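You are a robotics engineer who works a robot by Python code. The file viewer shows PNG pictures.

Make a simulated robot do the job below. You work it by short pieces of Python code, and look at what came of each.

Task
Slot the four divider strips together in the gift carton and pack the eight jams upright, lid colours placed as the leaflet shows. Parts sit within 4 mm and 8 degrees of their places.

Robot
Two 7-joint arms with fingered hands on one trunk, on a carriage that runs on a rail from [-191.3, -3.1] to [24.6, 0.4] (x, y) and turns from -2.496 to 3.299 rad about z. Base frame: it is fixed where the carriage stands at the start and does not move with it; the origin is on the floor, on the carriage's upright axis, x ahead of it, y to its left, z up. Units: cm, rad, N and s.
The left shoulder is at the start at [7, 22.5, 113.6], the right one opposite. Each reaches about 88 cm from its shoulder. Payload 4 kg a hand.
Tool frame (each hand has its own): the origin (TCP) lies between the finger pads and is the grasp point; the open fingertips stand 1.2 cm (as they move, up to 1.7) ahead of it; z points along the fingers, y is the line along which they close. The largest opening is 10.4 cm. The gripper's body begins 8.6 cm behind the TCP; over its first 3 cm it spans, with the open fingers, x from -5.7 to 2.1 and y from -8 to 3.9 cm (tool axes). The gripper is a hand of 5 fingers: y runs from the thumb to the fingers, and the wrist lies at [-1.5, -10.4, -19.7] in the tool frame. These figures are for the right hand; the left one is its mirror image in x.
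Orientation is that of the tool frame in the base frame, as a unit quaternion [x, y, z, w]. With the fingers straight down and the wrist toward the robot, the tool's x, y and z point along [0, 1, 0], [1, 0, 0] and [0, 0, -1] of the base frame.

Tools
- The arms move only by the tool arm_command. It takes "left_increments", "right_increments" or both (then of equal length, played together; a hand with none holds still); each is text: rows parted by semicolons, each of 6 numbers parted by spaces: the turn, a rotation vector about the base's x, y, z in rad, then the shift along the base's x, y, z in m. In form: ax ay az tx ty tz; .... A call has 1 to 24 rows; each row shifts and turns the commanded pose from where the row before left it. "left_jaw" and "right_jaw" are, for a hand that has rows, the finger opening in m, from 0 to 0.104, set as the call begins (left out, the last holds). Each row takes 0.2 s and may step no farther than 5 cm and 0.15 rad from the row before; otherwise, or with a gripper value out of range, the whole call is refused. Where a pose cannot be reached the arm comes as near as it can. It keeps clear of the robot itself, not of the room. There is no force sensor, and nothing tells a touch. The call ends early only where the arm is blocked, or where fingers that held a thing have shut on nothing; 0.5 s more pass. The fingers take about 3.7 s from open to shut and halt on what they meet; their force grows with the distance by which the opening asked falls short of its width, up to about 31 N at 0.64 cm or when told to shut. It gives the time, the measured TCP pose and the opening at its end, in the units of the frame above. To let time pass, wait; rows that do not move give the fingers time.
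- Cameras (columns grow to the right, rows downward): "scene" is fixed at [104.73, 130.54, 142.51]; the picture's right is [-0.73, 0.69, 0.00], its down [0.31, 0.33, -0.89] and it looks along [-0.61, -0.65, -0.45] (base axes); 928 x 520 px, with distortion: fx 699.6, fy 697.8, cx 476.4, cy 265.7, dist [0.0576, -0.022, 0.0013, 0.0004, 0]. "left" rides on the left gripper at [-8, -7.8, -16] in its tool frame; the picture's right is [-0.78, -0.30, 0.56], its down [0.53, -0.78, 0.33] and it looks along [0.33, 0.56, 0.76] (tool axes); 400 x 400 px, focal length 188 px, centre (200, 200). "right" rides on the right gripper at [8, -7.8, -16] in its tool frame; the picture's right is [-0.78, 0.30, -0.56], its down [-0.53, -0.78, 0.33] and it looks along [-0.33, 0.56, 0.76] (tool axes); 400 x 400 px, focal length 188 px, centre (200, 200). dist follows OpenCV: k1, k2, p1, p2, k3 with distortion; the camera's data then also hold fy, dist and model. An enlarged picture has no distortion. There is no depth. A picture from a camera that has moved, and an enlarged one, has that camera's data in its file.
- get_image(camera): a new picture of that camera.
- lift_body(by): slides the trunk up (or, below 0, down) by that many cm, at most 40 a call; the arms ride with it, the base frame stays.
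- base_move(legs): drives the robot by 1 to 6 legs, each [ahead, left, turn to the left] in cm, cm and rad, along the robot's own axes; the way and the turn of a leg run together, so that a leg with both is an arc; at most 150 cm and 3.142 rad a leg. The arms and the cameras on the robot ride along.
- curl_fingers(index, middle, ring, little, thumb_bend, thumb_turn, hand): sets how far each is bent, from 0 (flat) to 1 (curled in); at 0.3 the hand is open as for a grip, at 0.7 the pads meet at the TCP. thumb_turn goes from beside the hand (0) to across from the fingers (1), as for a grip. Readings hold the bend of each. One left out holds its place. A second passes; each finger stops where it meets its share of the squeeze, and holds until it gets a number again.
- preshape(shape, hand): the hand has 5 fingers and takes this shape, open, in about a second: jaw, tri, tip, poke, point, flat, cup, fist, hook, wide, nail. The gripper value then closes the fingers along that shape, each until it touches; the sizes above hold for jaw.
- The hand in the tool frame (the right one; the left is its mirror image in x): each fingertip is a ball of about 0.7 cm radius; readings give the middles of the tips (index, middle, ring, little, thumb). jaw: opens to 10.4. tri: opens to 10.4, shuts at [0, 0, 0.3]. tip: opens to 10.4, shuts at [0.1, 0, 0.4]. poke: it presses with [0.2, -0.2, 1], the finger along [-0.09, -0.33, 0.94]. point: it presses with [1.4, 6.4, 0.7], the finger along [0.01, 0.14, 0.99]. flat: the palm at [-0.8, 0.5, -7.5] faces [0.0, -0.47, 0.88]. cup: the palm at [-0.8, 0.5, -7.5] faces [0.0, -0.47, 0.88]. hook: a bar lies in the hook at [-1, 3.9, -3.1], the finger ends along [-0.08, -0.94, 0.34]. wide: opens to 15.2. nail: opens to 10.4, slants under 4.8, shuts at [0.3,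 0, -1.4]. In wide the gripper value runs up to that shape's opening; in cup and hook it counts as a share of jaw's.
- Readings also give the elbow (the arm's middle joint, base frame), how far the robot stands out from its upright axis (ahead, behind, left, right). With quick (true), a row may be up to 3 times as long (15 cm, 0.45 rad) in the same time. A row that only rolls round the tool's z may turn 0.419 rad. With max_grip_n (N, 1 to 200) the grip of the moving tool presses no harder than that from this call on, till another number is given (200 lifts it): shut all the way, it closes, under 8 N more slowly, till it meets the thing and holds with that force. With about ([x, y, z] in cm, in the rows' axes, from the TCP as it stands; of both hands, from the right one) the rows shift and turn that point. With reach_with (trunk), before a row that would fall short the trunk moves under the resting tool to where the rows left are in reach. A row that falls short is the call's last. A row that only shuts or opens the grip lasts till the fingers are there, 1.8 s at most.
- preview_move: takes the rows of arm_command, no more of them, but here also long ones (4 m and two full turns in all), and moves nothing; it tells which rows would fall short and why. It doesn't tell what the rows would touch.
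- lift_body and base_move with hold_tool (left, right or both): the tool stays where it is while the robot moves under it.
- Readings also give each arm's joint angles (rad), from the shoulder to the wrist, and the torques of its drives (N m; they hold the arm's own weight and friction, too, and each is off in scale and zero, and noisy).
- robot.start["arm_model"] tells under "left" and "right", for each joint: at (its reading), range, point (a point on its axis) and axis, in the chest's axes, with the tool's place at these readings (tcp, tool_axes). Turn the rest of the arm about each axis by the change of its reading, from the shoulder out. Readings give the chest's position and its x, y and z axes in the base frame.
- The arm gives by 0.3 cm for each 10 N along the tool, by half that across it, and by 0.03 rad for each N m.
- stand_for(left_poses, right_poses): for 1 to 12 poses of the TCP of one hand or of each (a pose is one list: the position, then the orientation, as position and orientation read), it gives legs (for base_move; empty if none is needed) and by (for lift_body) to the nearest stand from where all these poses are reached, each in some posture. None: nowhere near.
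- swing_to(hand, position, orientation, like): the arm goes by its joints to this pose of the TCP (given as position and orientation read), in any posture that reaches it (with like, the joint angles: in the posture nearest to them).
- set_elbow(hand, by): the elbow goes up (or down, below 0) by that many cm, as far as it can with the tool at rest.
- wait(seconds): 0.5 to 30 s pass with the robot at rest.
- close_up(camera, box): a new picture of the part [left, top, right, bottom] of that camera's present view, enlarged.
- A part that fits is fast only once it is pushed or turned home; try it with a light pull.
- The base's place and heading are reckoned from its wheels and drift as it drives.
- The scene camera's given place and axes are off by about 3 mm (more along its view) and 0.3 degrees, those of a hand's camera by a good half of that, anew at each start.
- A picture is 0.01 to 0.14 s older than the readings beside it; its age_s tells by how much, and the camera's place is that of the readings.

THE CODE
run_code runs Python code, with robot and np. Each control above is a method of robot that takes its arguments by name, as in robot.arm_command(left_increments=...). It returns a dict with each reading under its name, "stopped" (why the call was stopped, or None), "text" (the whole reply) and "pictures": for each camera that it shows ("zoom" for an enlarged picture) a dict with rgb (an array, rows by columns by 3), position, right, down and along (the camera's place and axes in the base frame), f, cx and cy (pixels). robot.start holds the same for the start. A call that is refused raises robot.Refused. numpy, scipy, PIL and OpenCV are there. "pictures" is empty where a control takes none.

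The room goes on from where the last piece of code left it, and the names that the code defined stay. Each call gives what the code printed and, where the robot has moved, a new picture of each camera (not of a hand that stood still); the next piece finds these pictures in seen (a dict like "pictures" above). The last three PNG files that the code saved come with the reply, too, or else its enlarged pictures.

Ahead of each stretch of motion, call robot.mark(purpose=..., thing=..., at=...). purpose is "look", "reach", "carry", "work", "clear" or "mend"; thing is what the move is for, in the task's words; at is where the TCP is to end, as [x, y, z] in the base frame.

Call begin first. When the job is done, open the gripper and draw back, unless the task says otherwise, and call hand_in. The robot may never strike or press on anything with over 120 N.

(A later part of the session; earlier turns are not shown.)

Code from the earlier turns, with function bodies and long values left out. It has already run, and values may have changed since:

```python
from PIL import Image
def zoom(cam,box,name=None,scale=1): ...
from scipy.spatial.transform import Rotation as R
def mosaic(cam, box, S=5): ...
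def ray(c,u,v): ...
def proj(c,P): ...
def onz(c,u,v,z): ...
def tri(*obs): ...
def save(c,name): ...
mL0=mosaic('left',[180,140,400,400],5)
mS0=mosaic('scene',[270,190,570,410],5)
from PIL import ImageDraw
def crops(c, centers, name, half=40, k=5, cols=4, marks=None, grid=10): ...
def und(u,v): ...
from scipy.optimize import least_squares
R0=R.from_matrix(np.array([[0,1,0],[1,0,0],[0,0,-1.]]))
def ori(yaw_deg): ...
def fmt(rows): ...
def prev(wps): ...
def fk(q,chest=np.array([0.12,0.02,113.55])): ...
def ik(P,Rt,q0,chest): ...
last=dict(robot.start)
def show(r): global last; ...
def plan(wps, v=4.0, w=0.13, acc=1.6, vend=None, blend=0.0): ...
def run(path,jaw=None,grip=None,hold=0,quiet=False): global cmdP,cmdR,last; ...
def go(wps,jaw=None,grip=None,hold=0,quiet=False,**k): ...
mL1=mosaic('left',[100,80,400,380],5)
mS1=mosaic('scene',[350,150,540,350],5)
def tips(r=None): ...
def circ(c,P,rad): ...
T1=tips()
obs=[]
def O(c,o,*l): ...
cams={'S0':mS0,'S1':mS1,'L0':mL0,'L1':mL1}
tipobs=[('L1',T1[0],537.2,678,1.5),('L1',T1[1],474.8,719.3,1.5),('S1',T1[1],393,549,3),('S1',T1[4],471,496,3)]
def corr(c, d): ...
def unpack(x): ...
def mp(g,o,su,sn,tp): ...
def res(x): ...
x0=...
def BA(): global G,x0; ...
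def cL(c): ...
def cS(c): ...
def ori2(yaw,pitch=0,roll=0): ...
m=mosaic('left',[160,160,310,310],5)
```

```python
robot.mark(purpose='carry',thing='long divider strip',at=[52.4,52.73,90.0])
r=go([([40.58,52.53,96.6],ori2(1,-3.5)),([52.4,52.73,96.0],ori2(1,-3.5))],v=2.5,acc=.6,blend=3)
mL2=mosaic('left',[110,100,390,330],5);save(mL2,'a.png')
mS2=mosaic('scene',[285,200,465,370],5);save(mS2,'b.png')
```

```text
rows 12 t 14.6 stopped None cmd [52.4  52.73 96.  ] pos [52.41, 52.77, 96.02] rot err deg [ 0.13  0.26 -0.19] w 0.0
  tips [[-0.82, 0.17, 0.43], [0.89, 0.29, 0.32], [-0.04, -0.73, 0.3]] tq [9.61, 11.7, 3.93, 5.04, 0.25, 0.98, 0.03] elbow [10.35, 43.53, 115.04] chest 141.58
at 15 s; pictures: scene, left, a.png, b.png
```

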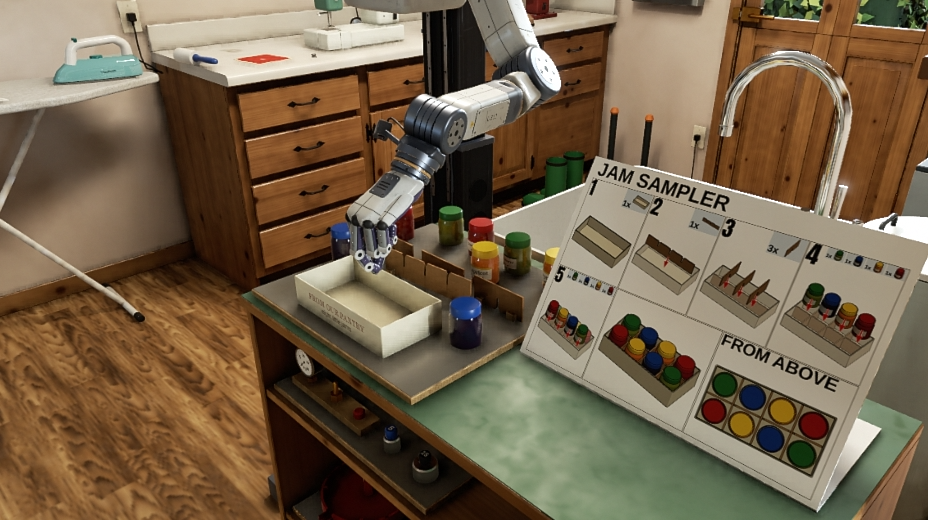

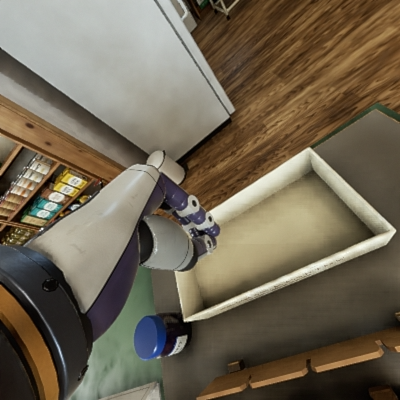

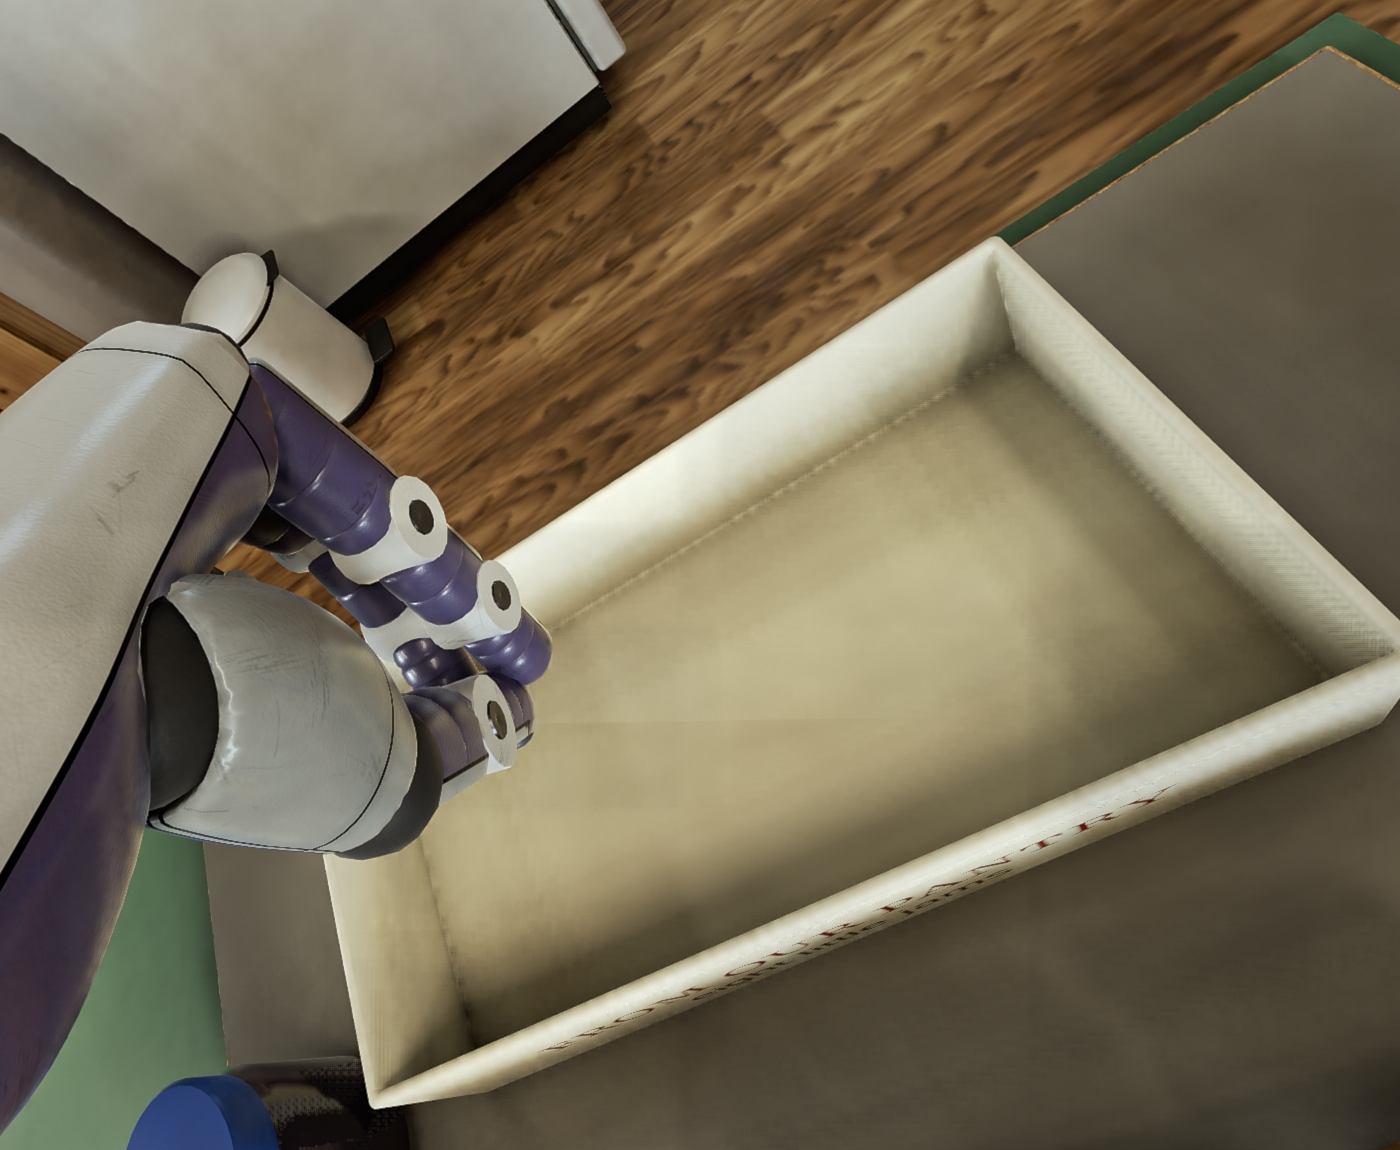

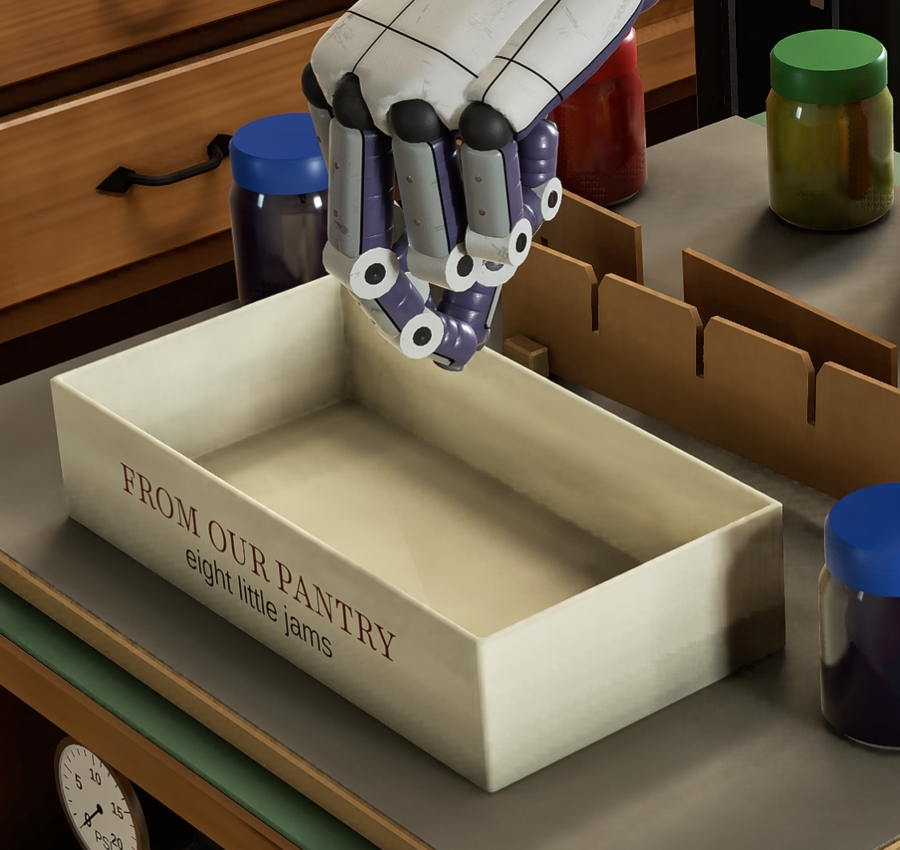

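```python
mL2b=mosaic('left',[160,280,400,400],5);save(mL2b,'a.png')
mS2b=mosaic('scene',[360,210,540,330],6)
def wire(g,o):
    P=lambda a,b,c:mp(g,o,a,b,c)
    return [np.array([P(-1,s,0),P(1,s,0),P(1,s,1),P(-1,s,1),P(-1,s,0)]) for s in(-1,1)]+[np.array([P(a,-1,t),P(a,1,t)]) for a in(-1,1) for t in (0,1)]
def overlay(c,lines,name,col=(0,255,0)):
    im=Image.fromarray(c['rgb']);d=ImageDraw.Draw(im)
    for l in lines: d.line([tuple(p-.5) for p in proj(c,l)],fill=col)
    im.save(name)
overlay(cS(mS2b),wire(G,'L')+wire(G,'S2'),'b.png');save(mS2b,'c.png')
print(last['text'])
```

```text
t: 14.6
left_position: [52.41, 52.77, 96.02]
left_orientation: [0.702, 0.712, 0.021, 0.019]
left_gripper_width: 0.0
left_shape: tri
left_bend: [0.7, 0.71, 0.99, 1.0, 0.7, 1.0]
left_fingertips: [[-0.82, 0.17, 0.43], [0.89, 0.29, 0.32], [2.48, -0.63, -6.09], [3.78, -0.74, -6.72], [-0.04, -0.73, 0.3]]
left_joint angles: [0.063, 0.658, 0.234, 1.386, 0.841, -0.953, -0.347]
left_joint torques: [9.61, 11.7, 3.93, 5.04, 0.25, 0.98, 0.03]
left_elbow: [10.35, 43.53, 115.04]
right_position: [62.0, 7.68, 138.77]
right_orientation: [0.707, 0.707, 0.0, 0.0]
right_gripper_width: 10.36
right_shape: jaw
right_bend: [0.3, 0.3, 0.3, 0.3, 0.3, 0.97]
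right_fingertips: [[0.53, 5.7, 0.28], [-1.13, 5.92, 0.43], [-2.78, 5.95, 0.0], [-4.28, 5.7, -1.86], [0.05, -5.98, 0.23]]
right_joint angles: [1.817, 0.059, -1.398, 1.264, -1.995, 1.583, -1.974]
right_joint torques: [17.64, 3.17, 8.61, -2.49, -0.64, -0.46, -0.17]
right_elbow: [39.76, -22.58, 150.29]
left joints allow a turn about the tool's z of: [1.396, -2.967]
trunk travel left (down, up): [-91.1, 2.9]
robot x, y, heading: [0.03, -0.21, 0.0]
stands out: [69.6, 213.6, 59.0, 29.4]
chest position: [-0.05, -0.05, 141.58]
chest axes: [[1.0, 0.0, 0.0001], [0.0, 1.0, 0.0], [-0.0001, 0.0, 1.0]]
at 15 s; pictures: a.png, b.png, c.png
```

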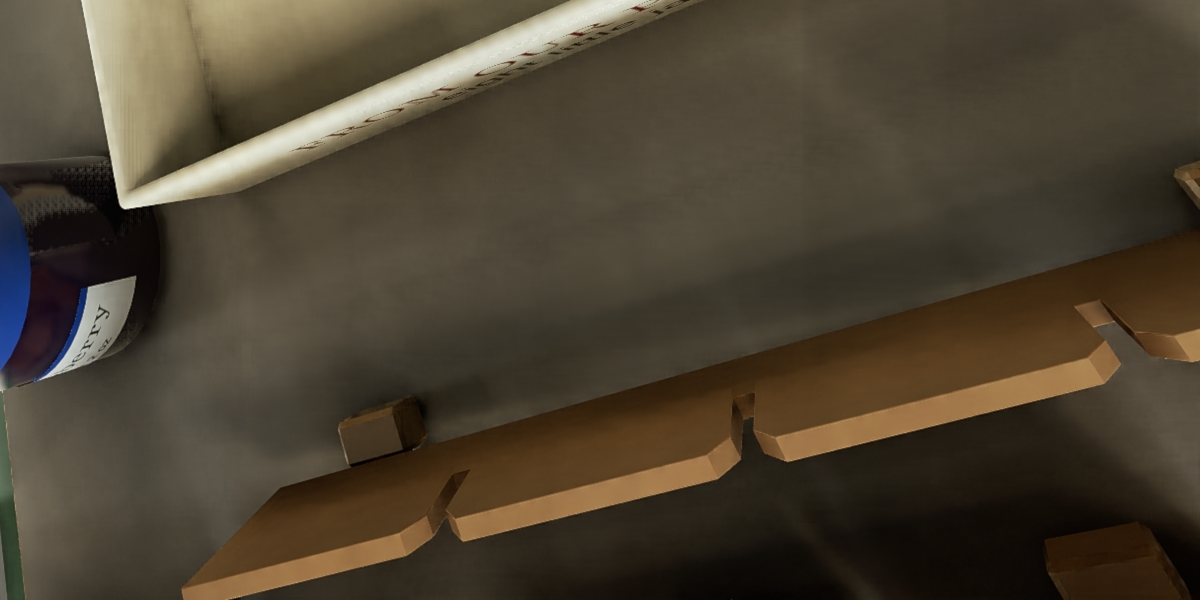

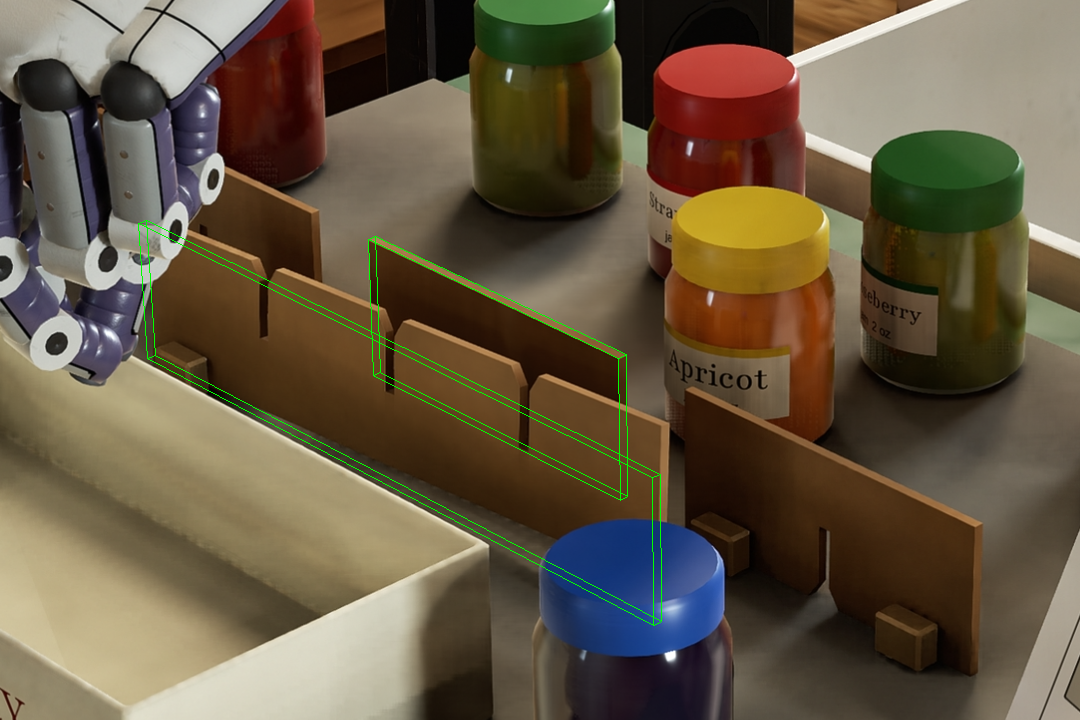

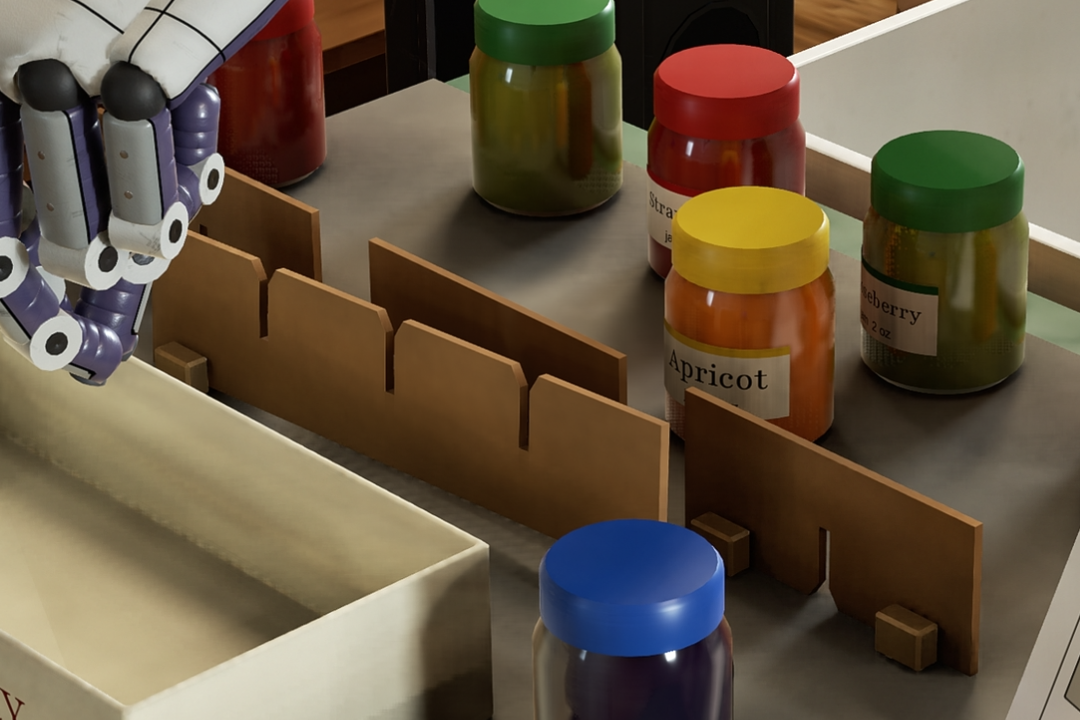

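```python
def frame(g,o):
    x,y,a=g[o];return np.array([x,y,g['z0']]),R.from_euler('z',a)   # local: x normal, y along, z up from the lower edge
def onface(c,u,v,F,n):
    o,d=ray(c,u,v);o=F[1].inv().apply(o-F[0]);d=F[1].inv().apply(d);return (o+d*(n-o[0])/d[0]).round(2)
FL=frame(G,'L')
for uv in [(651.5,328.5),(658.7,346.5),(665.5,350),(671.5,338.3),(661.3,391),(870,436.5),(876.7,455),(884.5,459),(892,447.5),(877.5,502.5)]: print(uv,onface(cS(mS0),*uv,FL,.145))
for uv in [(944.5,608),(934,625.5),(949.3,649.5),(934,657.3),(917,634.5)]: print(uv,onface(cL(mL1),*uv,FL,-.145))
for uv in [(1133,538.5),(1141.5,542.5),(1132.3,585),(1141,590),(1124,596),(1148,608)]: print(uv,onface(cS(mS0),*uv,frame(G,'S3'),.145))
crops(mL2b,[(195,575),(280,487),(430,535),(725,460),(780,440),(1100,365),(1160,335),(1095,315)],'a.png')
crops(mS2b,[(665,422),(530,375),(398,320),(272,265),(524,440),(264,330),(155,345),(540,535)],'b.png')
```

```text
(651.5, 328.5) [ 0.14 -6.04  4.41]
(658.7, 346.5) [ 0.14 -5.69  3.85]
(665.5, 350) [ 0.14 -5.33  3.85]
(671.5, 338.3) [ 0.14 -4.97  4.41]
(661.3, 391) [ 0.14 -5.68  2.16]
(870, 436.5) [0.14 5.02 4.42]
(876.7, 455) [0.14 5.32 3.87]
(884.5, 459) [0.14 5.69 3.87]
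(892, 447.5) [0.14 6.06 4.42]
(877.5, 502.5) [0.14 5.31 2.14]
(944.5, 608) [-0.14 -6.01  4.44]
(934, 625.5) [-0.14 -5.66  3.9 ]
(949.3, 649.5) [-0.14 -5.65  2.2 ]
(934, 657.3) [-0.14 -5.3   2.24]
(917, 634.5) [-0.15 -5.28  3.92]
(1133, 538.5) [ 0.14 -0.17  2.24]
(1141.5, 542.5) [0.14 0.2  2.25]
(1132.3, 585) [ 0.14 -0.17  0.55]
(1141, 590) [0.14 0.21 0.53]
(1124, 596) [ 0.14 -0.53  0.  ]
(1148, 608) [0.14 0.53 0.  ]
at 15 s; pictures: a.png, b.png
```

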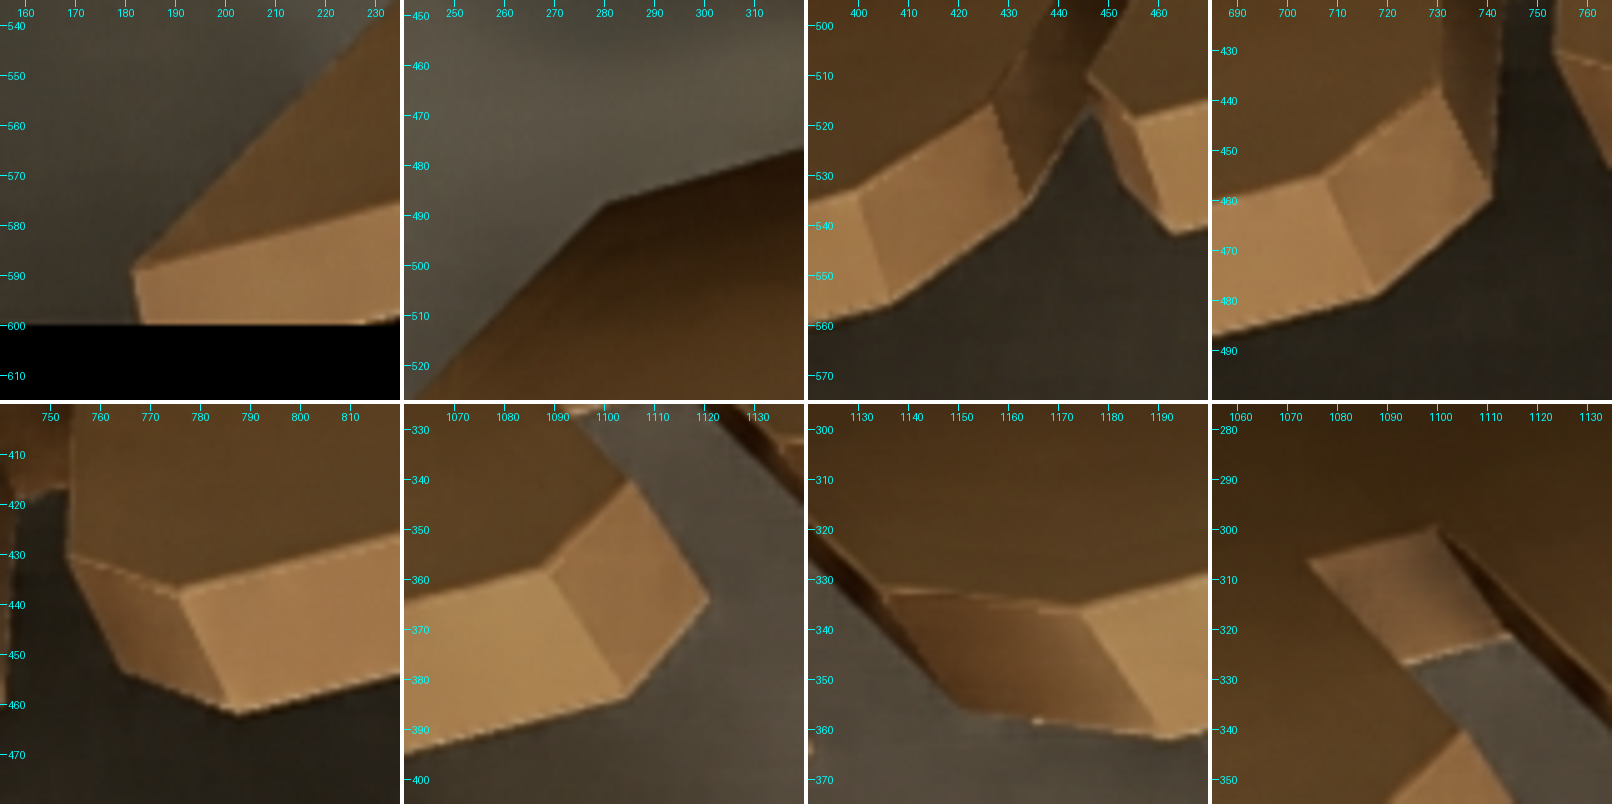

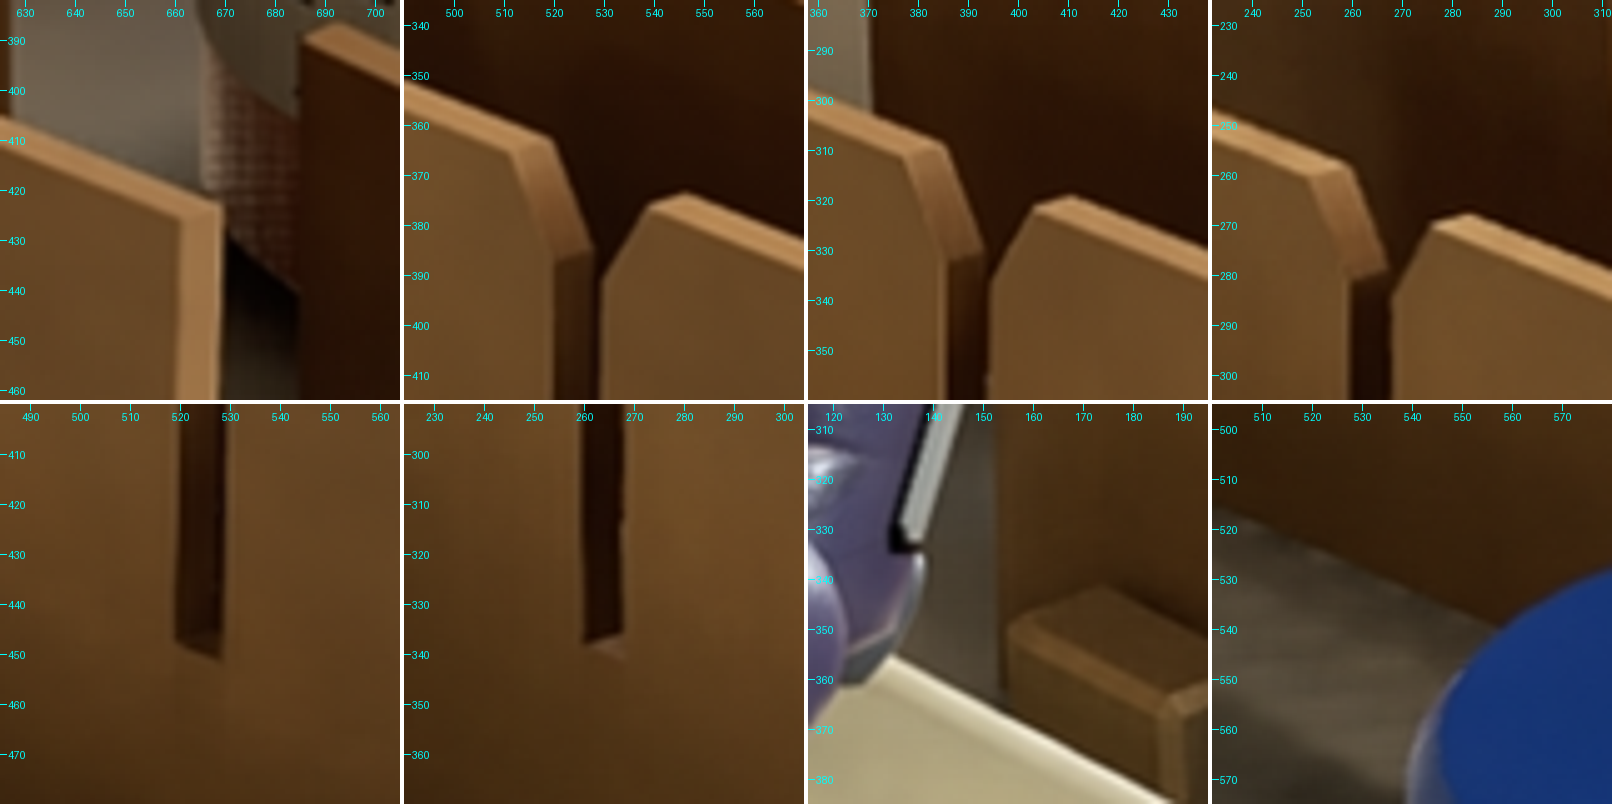

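```python
t_=.145;HH=4.41;LH=10.75;SH=5.24
def fitpose(ob,F0,pr=None):
    # ob: (camera, local point, u, v)
    def f(x):
        Rr=R.from_rotvec(x[3:])*F0[1]
        return np.r_[np.concatenate([proj(c,F0[0]+x[:3]+Rr.apply(p))-[u,v] for c,p,u,v in ob]),x*(pr if pr is not None else 0.01)]
    s=least_squares(f,np.zeros(6),x_scale='jac');x=s.x;F=(F0[0]+x[:3],R.from_rotvec(x[3:])*F0[1])
    sd=np.sqrt(np.diag(np.linalg.inv(s.jac.T@s.jac)))
    print('pos',F[0].round(2),'yaw,lean(y),slope(x) deg',F[1].as_euler('ZYX',degrees=True).round(2),'rms',np.sqrt((s.fun[:-6]**2).mean()).round(2),'sd',sd[:3].round(2),np.degrees(sd[3:]).round(2));return F
c=cL(mL2b);s_=cS(mS2b)
oa=[(c,(t_,LH,HH),181.5,589),(c,(t_,LH,0),280,487.5),(c,(t_,6.03,HH),399.5,533),(c,(-t_,6.03,HH),407,555.5),(c,(t_,4.97,HH),455,519),(c,(-t_,4.97,HH),463,542),(c,(t_,.53,HH),707.5,455),(c,(-t_,.53,HH),718,479.5),(c,(t_,-.53,HH),775.5,437.5),(c,(-t_,-.53,HH),787,462),(c,(t_,-4.97,HH),1088.5,358),(c,(-t_,-4.97,HH),1104.7,384),(c,(t_,-6.03,HH),1174.5,336),(c,(-t_,-6.03,HH),1192,362),(c,(t_,-5.32,2.17),1074,306.5),(c,(t_,-5.68,2.17),1099.5,300)]
ob=[(s_,(t_,LH,HH),661,426),(s_,(-t_,LH,HH),669.3,422.5),(s_,(t_,6.03,HH),538.5,376.5),(s_,(t_,4.97,HH),511,365.5),(s_,(t_,.53,HH),403,321.7),(s_,(t_,-.53,HH),377,311.5),(s_,(t_,-4.97,HH),275.5,270.3),(s_,(t_,-6.03,HH),251.3,260.5),(s_,(t_,5.32,2.17),518.7,447.7),(s_,(t_,-5.68,2.17),260,338.3)]
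fitpose(oa,FL);fitpose(ob,FL);FL2=fitpose(oa+ob,FL)
for uv in [(339,427),(348,465),(402,451),(390,410),(412,397),(422,440)]: print(onz(c,*uv,87.27).round(2),onz(c,*uv,86.07).round(2))
print(proj(cL(mL2),[mp(G,'C',-1,1,1),mp(G,'C',1,-1,1)]))
crops(mL2,[(997,237),(372,1105)],'a.png',cols=2)
crops(mL1,[(1280,740),(970,880),(710,1000),(505,1085)],'b.png',half=100,k=2,grid=50)
```

```text
pos [40.78 50.17 86.91] yaw,lean(y),slope(x) deg [ 0.43 -5.94  3.62] rms 0.53 sd [0.01 0.01 0.02] [0.13 0.16 0.04]
pos [40.58 50.11 86.66] yaw,lean(y),slope(x) deg [ 0.59 -5.88  3.68] rms 0.35 sd [0.55 0.7  0.44] [0.26 0.71 0.44]
pos [40.75 50.22 86.77] yaw,lean(y),slope(x) deg [ 0.37 -5.96  3.79] rms 1.76 sd [0.01 0.01 0.01] [0.07 0.16 0.03]
[41.48 59.2  87.27] [41.35 59.92 86.07]
[40.82 59.22 87.27] [40.67 59.94 86.07]
[40.83 57.82 87.27] [40.68 58.47 86.07]
[41.53 57.82 87.27] [41.41 58.47 86.07]
[41.65 57.2  87.27] [41.53 57.82 86.07]
[40.93 57.27 87.27] [40.78 57.89 86.07]
[[ 991.60409016  240.55632028]
 [ 368.74474649 1111.32364334]]
at 15 s; pictures: a.png, b.png
```

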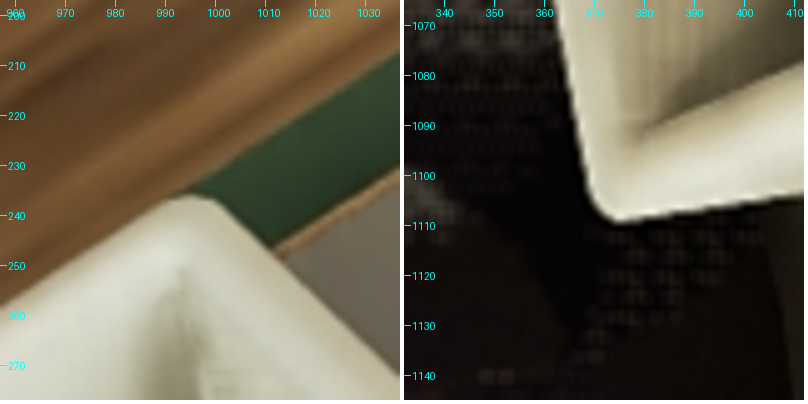

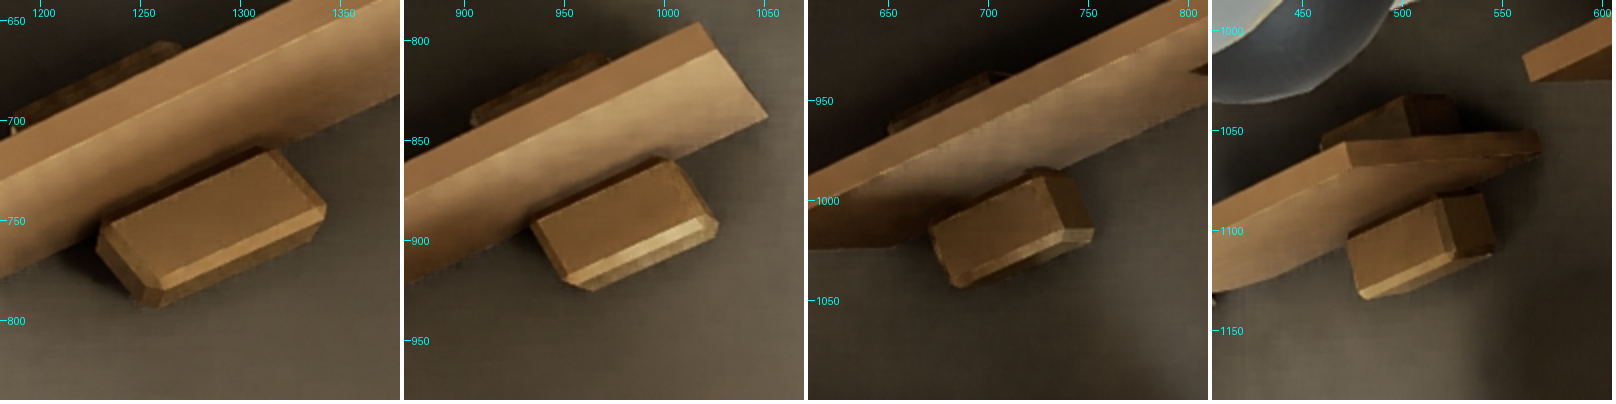

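```python
cams['L2']=mL2
O('L2','C',(-1,1,1,995,233.3),(1,-1,1,370.5,1110.3))
BA()
T2=tips()
crops(cL(mL2),[(490,670)],'a.png',half=120,k=4,cols=1,grid=20,marks=[circ(cL(mL2),T2[i],.7) for i in (0,1,4)])
Tm=np.array([40.69,52.52,89.83])+(R.from_rotvec(np.radians([.13,.26,-.02]))*ori2(1,-3.5)).apply([[-0.9, 0.5, 0.52], [0.92, 0.5, 0.36], [-0.04, -0.92, 0.28]])
crops(cL(m),[(270,360)],'b.png',half=120,k=4,cols=1,grid=20,marks=[circ(cL(m),p,.7) for p in Tm]+[proj(cL(m),l) for l in wire(G,'L')+wire(G,'S2')])
```

```text
dS [-0.307  0.023  0.155 -0.001 -0.001  0.   ] +- [0.201 0.129 0.257 0.001 0.002 0.001]
dL [ 0.002  0.032  0.069  0.    -0.    -0.   ] +- [0.033 0.038 0.088 0.002 0.001 0.002]
z0 86.089 +- 0.063
Ll 21.48 +- 0.049
Ls 10.466 +- 0.024
H 4.398 +- 0.021
T 0.282 +- 0.005
CL 22.289 +- 0.059
CW 11.217 +- 0.037
CH 4.983 +- 0.028
L [40.645 50.012  0.016] +- [0.047 0.045 0.002]
S1 [36.848 36.926  0.016] +- [0.058 0.059 0.002]
S2 [36.631 49.94   0.017] +- [0.05  0.046 0.002]
S3 [36.406 62.941  0.017] +- [0.054 0.051 0.002]
C [52.384 50.199  0.017] +- [0.05  0.048 0.002]
nL0 [-0.029  0.003 -0.011 -0.    -0.001 -0.   ] +- [0.033 0.034 0.036 0.001 0.001 0.001]
nL1 [ 0.031 -0.024 -0.027  0.001  0.001 -0.   ] +- [0.032 0.03  0.03  0.001 0.001 0.001]
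nL2 [-0.009  0.045  0.038 -0.001 -0.     0.001] +- [0.033 0.032 0.034 0.001 0.001 0.001]
rms 0.4712638020627133 max 1.482647968914724 47
at 15 s; pictures: a.png, b.png
```

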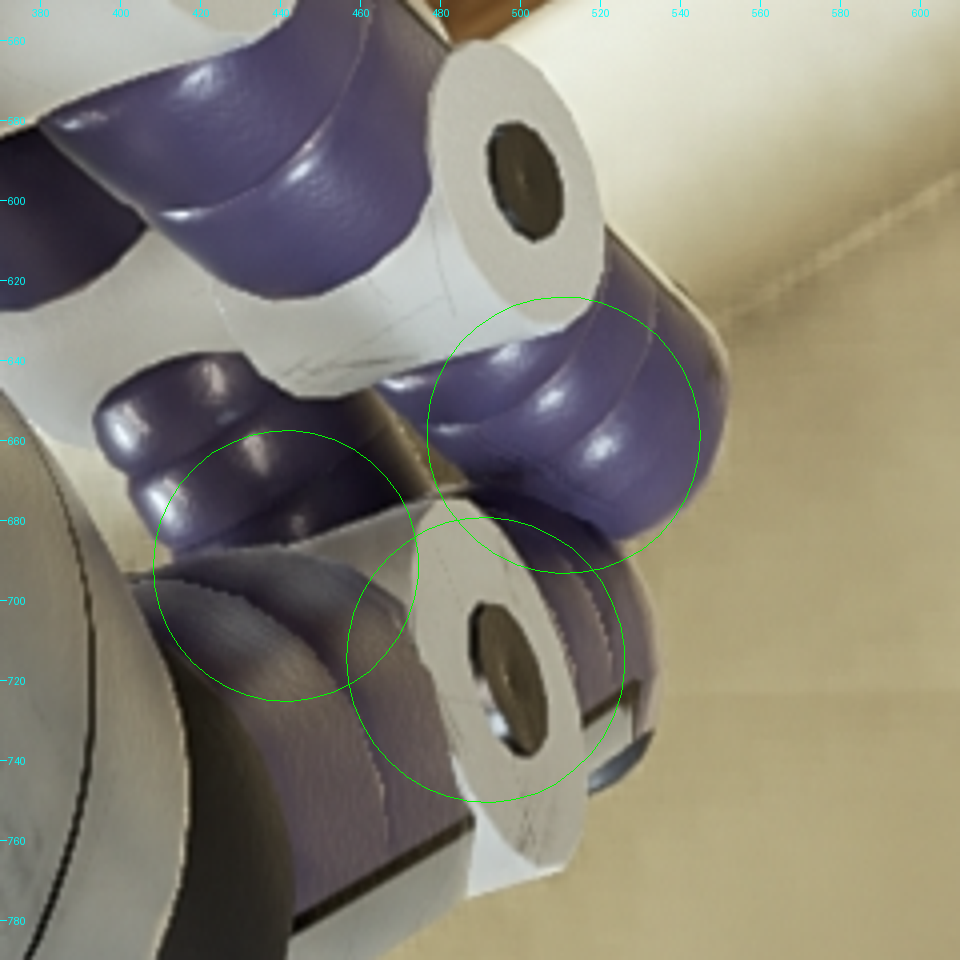

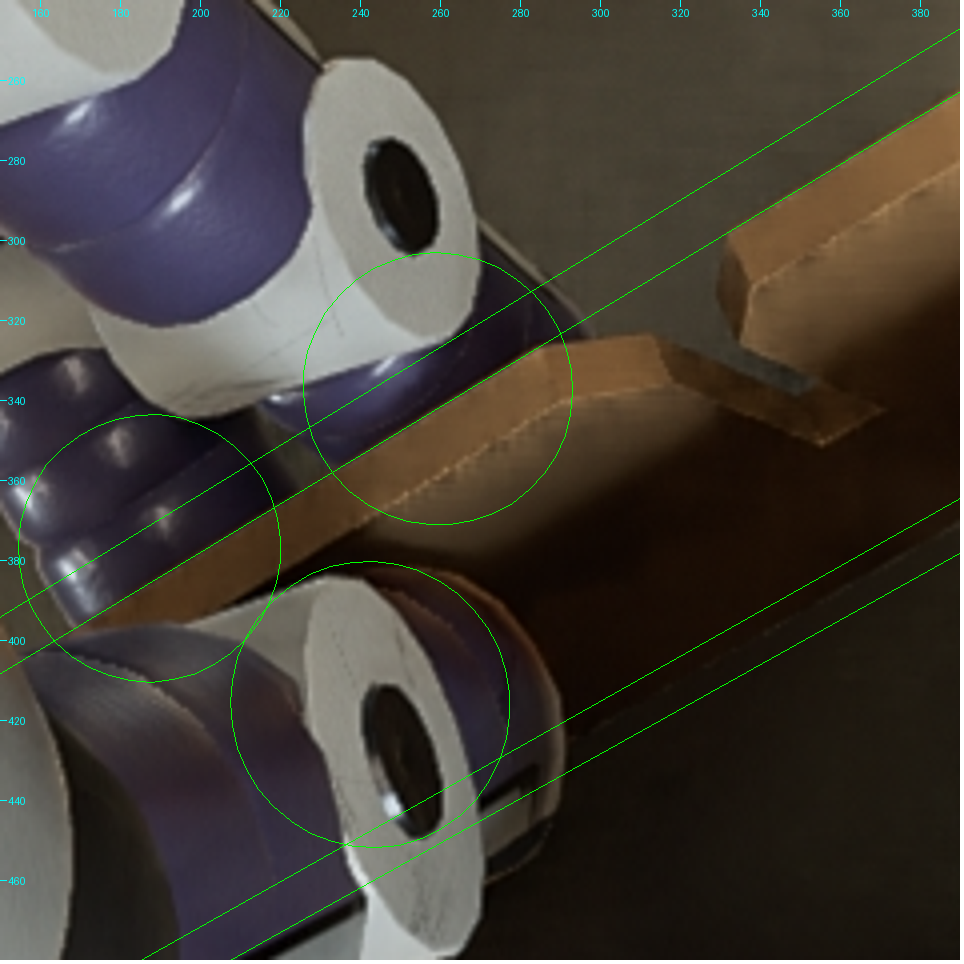

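```python
crops(m,[(320,325),(365,340),(570,175),(605,165),(605,195),(685,345),(735,415),(145,625),(460,340),(600,260),(720,195),(45,675)],'a.png',marks=[proj(cL(m),l) for l in wire(G,'L')+wire(G,'S2')+wire(G,'S3')])
crops(cS(mS2),[(450,320)],'b.png',half=80,k=6,cols=1,grid=20,marks=[circ(cS(mS2),T2[i],.7) for i in (0,1,4)])
```

```text
at 15 s; pictures: a.png, b.png
```

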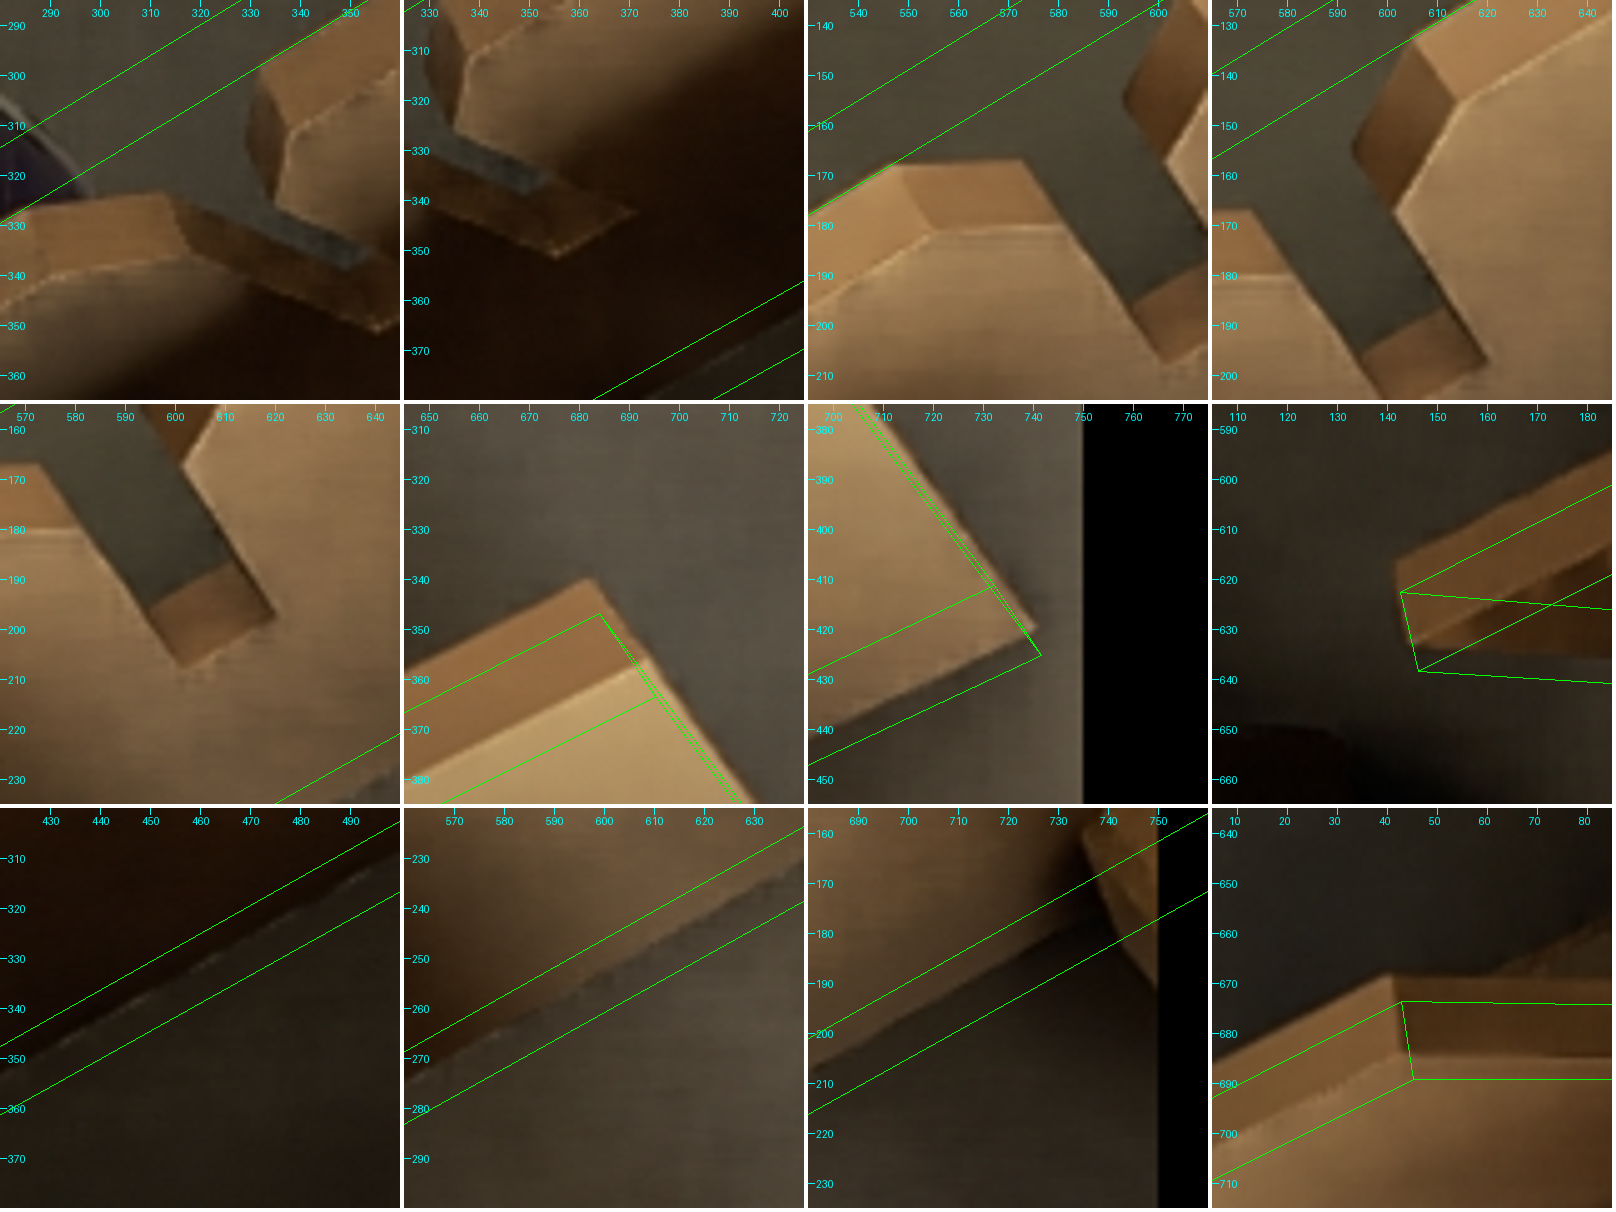

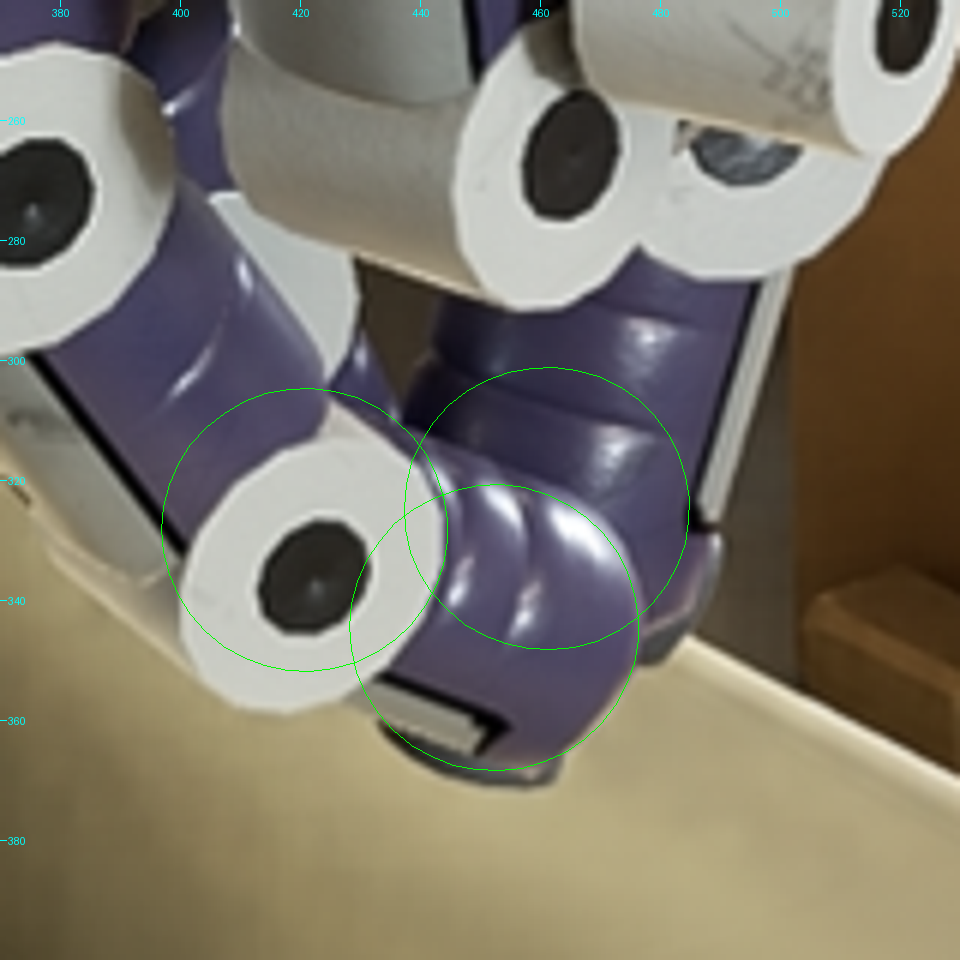

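```python
robot.mark(purpose='mend',thing='long divider strip',at=[40.9,50.0,89.7])
o=ori2(.6,-5,3.7)
r=go([([40.9,49.7,95.3],o),([40.9,50.0,89.7],o)],jaw=2.6,v=3,acc=.8,vend=.6,blend=2.5)
mLa=mosaic('left',[160,130,385,310],5)
r=run([],jaw=0,grip=20,hold=1)
mL3=mosaic('left',[160,130,385,310],5)
overlay(cL(mLa),wire(G,'S2'),'a.png');overlay(cL(mL3),wire(G,'S2'),'b.png')
mS3=mosaic('scene',[360,210,500,330],6);overlay(cS(mS3),wire(G,'L'),'c.png')
```

```text
rows 11 t 17.1 stopped None cmd [40.9 50.  89.7] pos [40.96, 49.96, 89.73] rot err deg [ 0.17 -0.21  0.05] w 2.55
  tips [[-0.89, 2.04, 0.47], [0.81, 1.92, 0.41], [0.0, -2.13, 0.32]] tq [3.02, 9.25, 3.96, 5.08, 0.16, 1.02, 0.02] elbow [-1.21, 39.94, 113.45] chest 141.55
rows 1 t 19.0 stopped None cmd [40.9 50.  89.7] pos [40.95, 49.99, 89.74] rot err deg [ 0.08 -0.13  0.21] w 0.03
  tips [[-0.91, 0.63, 0.49], [0.74, 0.72, 0.35], [-0.08, -0.63, 0.34]] tq [3.24, 8.93, 3.68, 5.18, 0.13, 0.79, 0.06] elbow [-1.21, 39.94, 113.45] chest 141.55
at 19 s; pictures: scene, left, a.png, b.png, c.png
```

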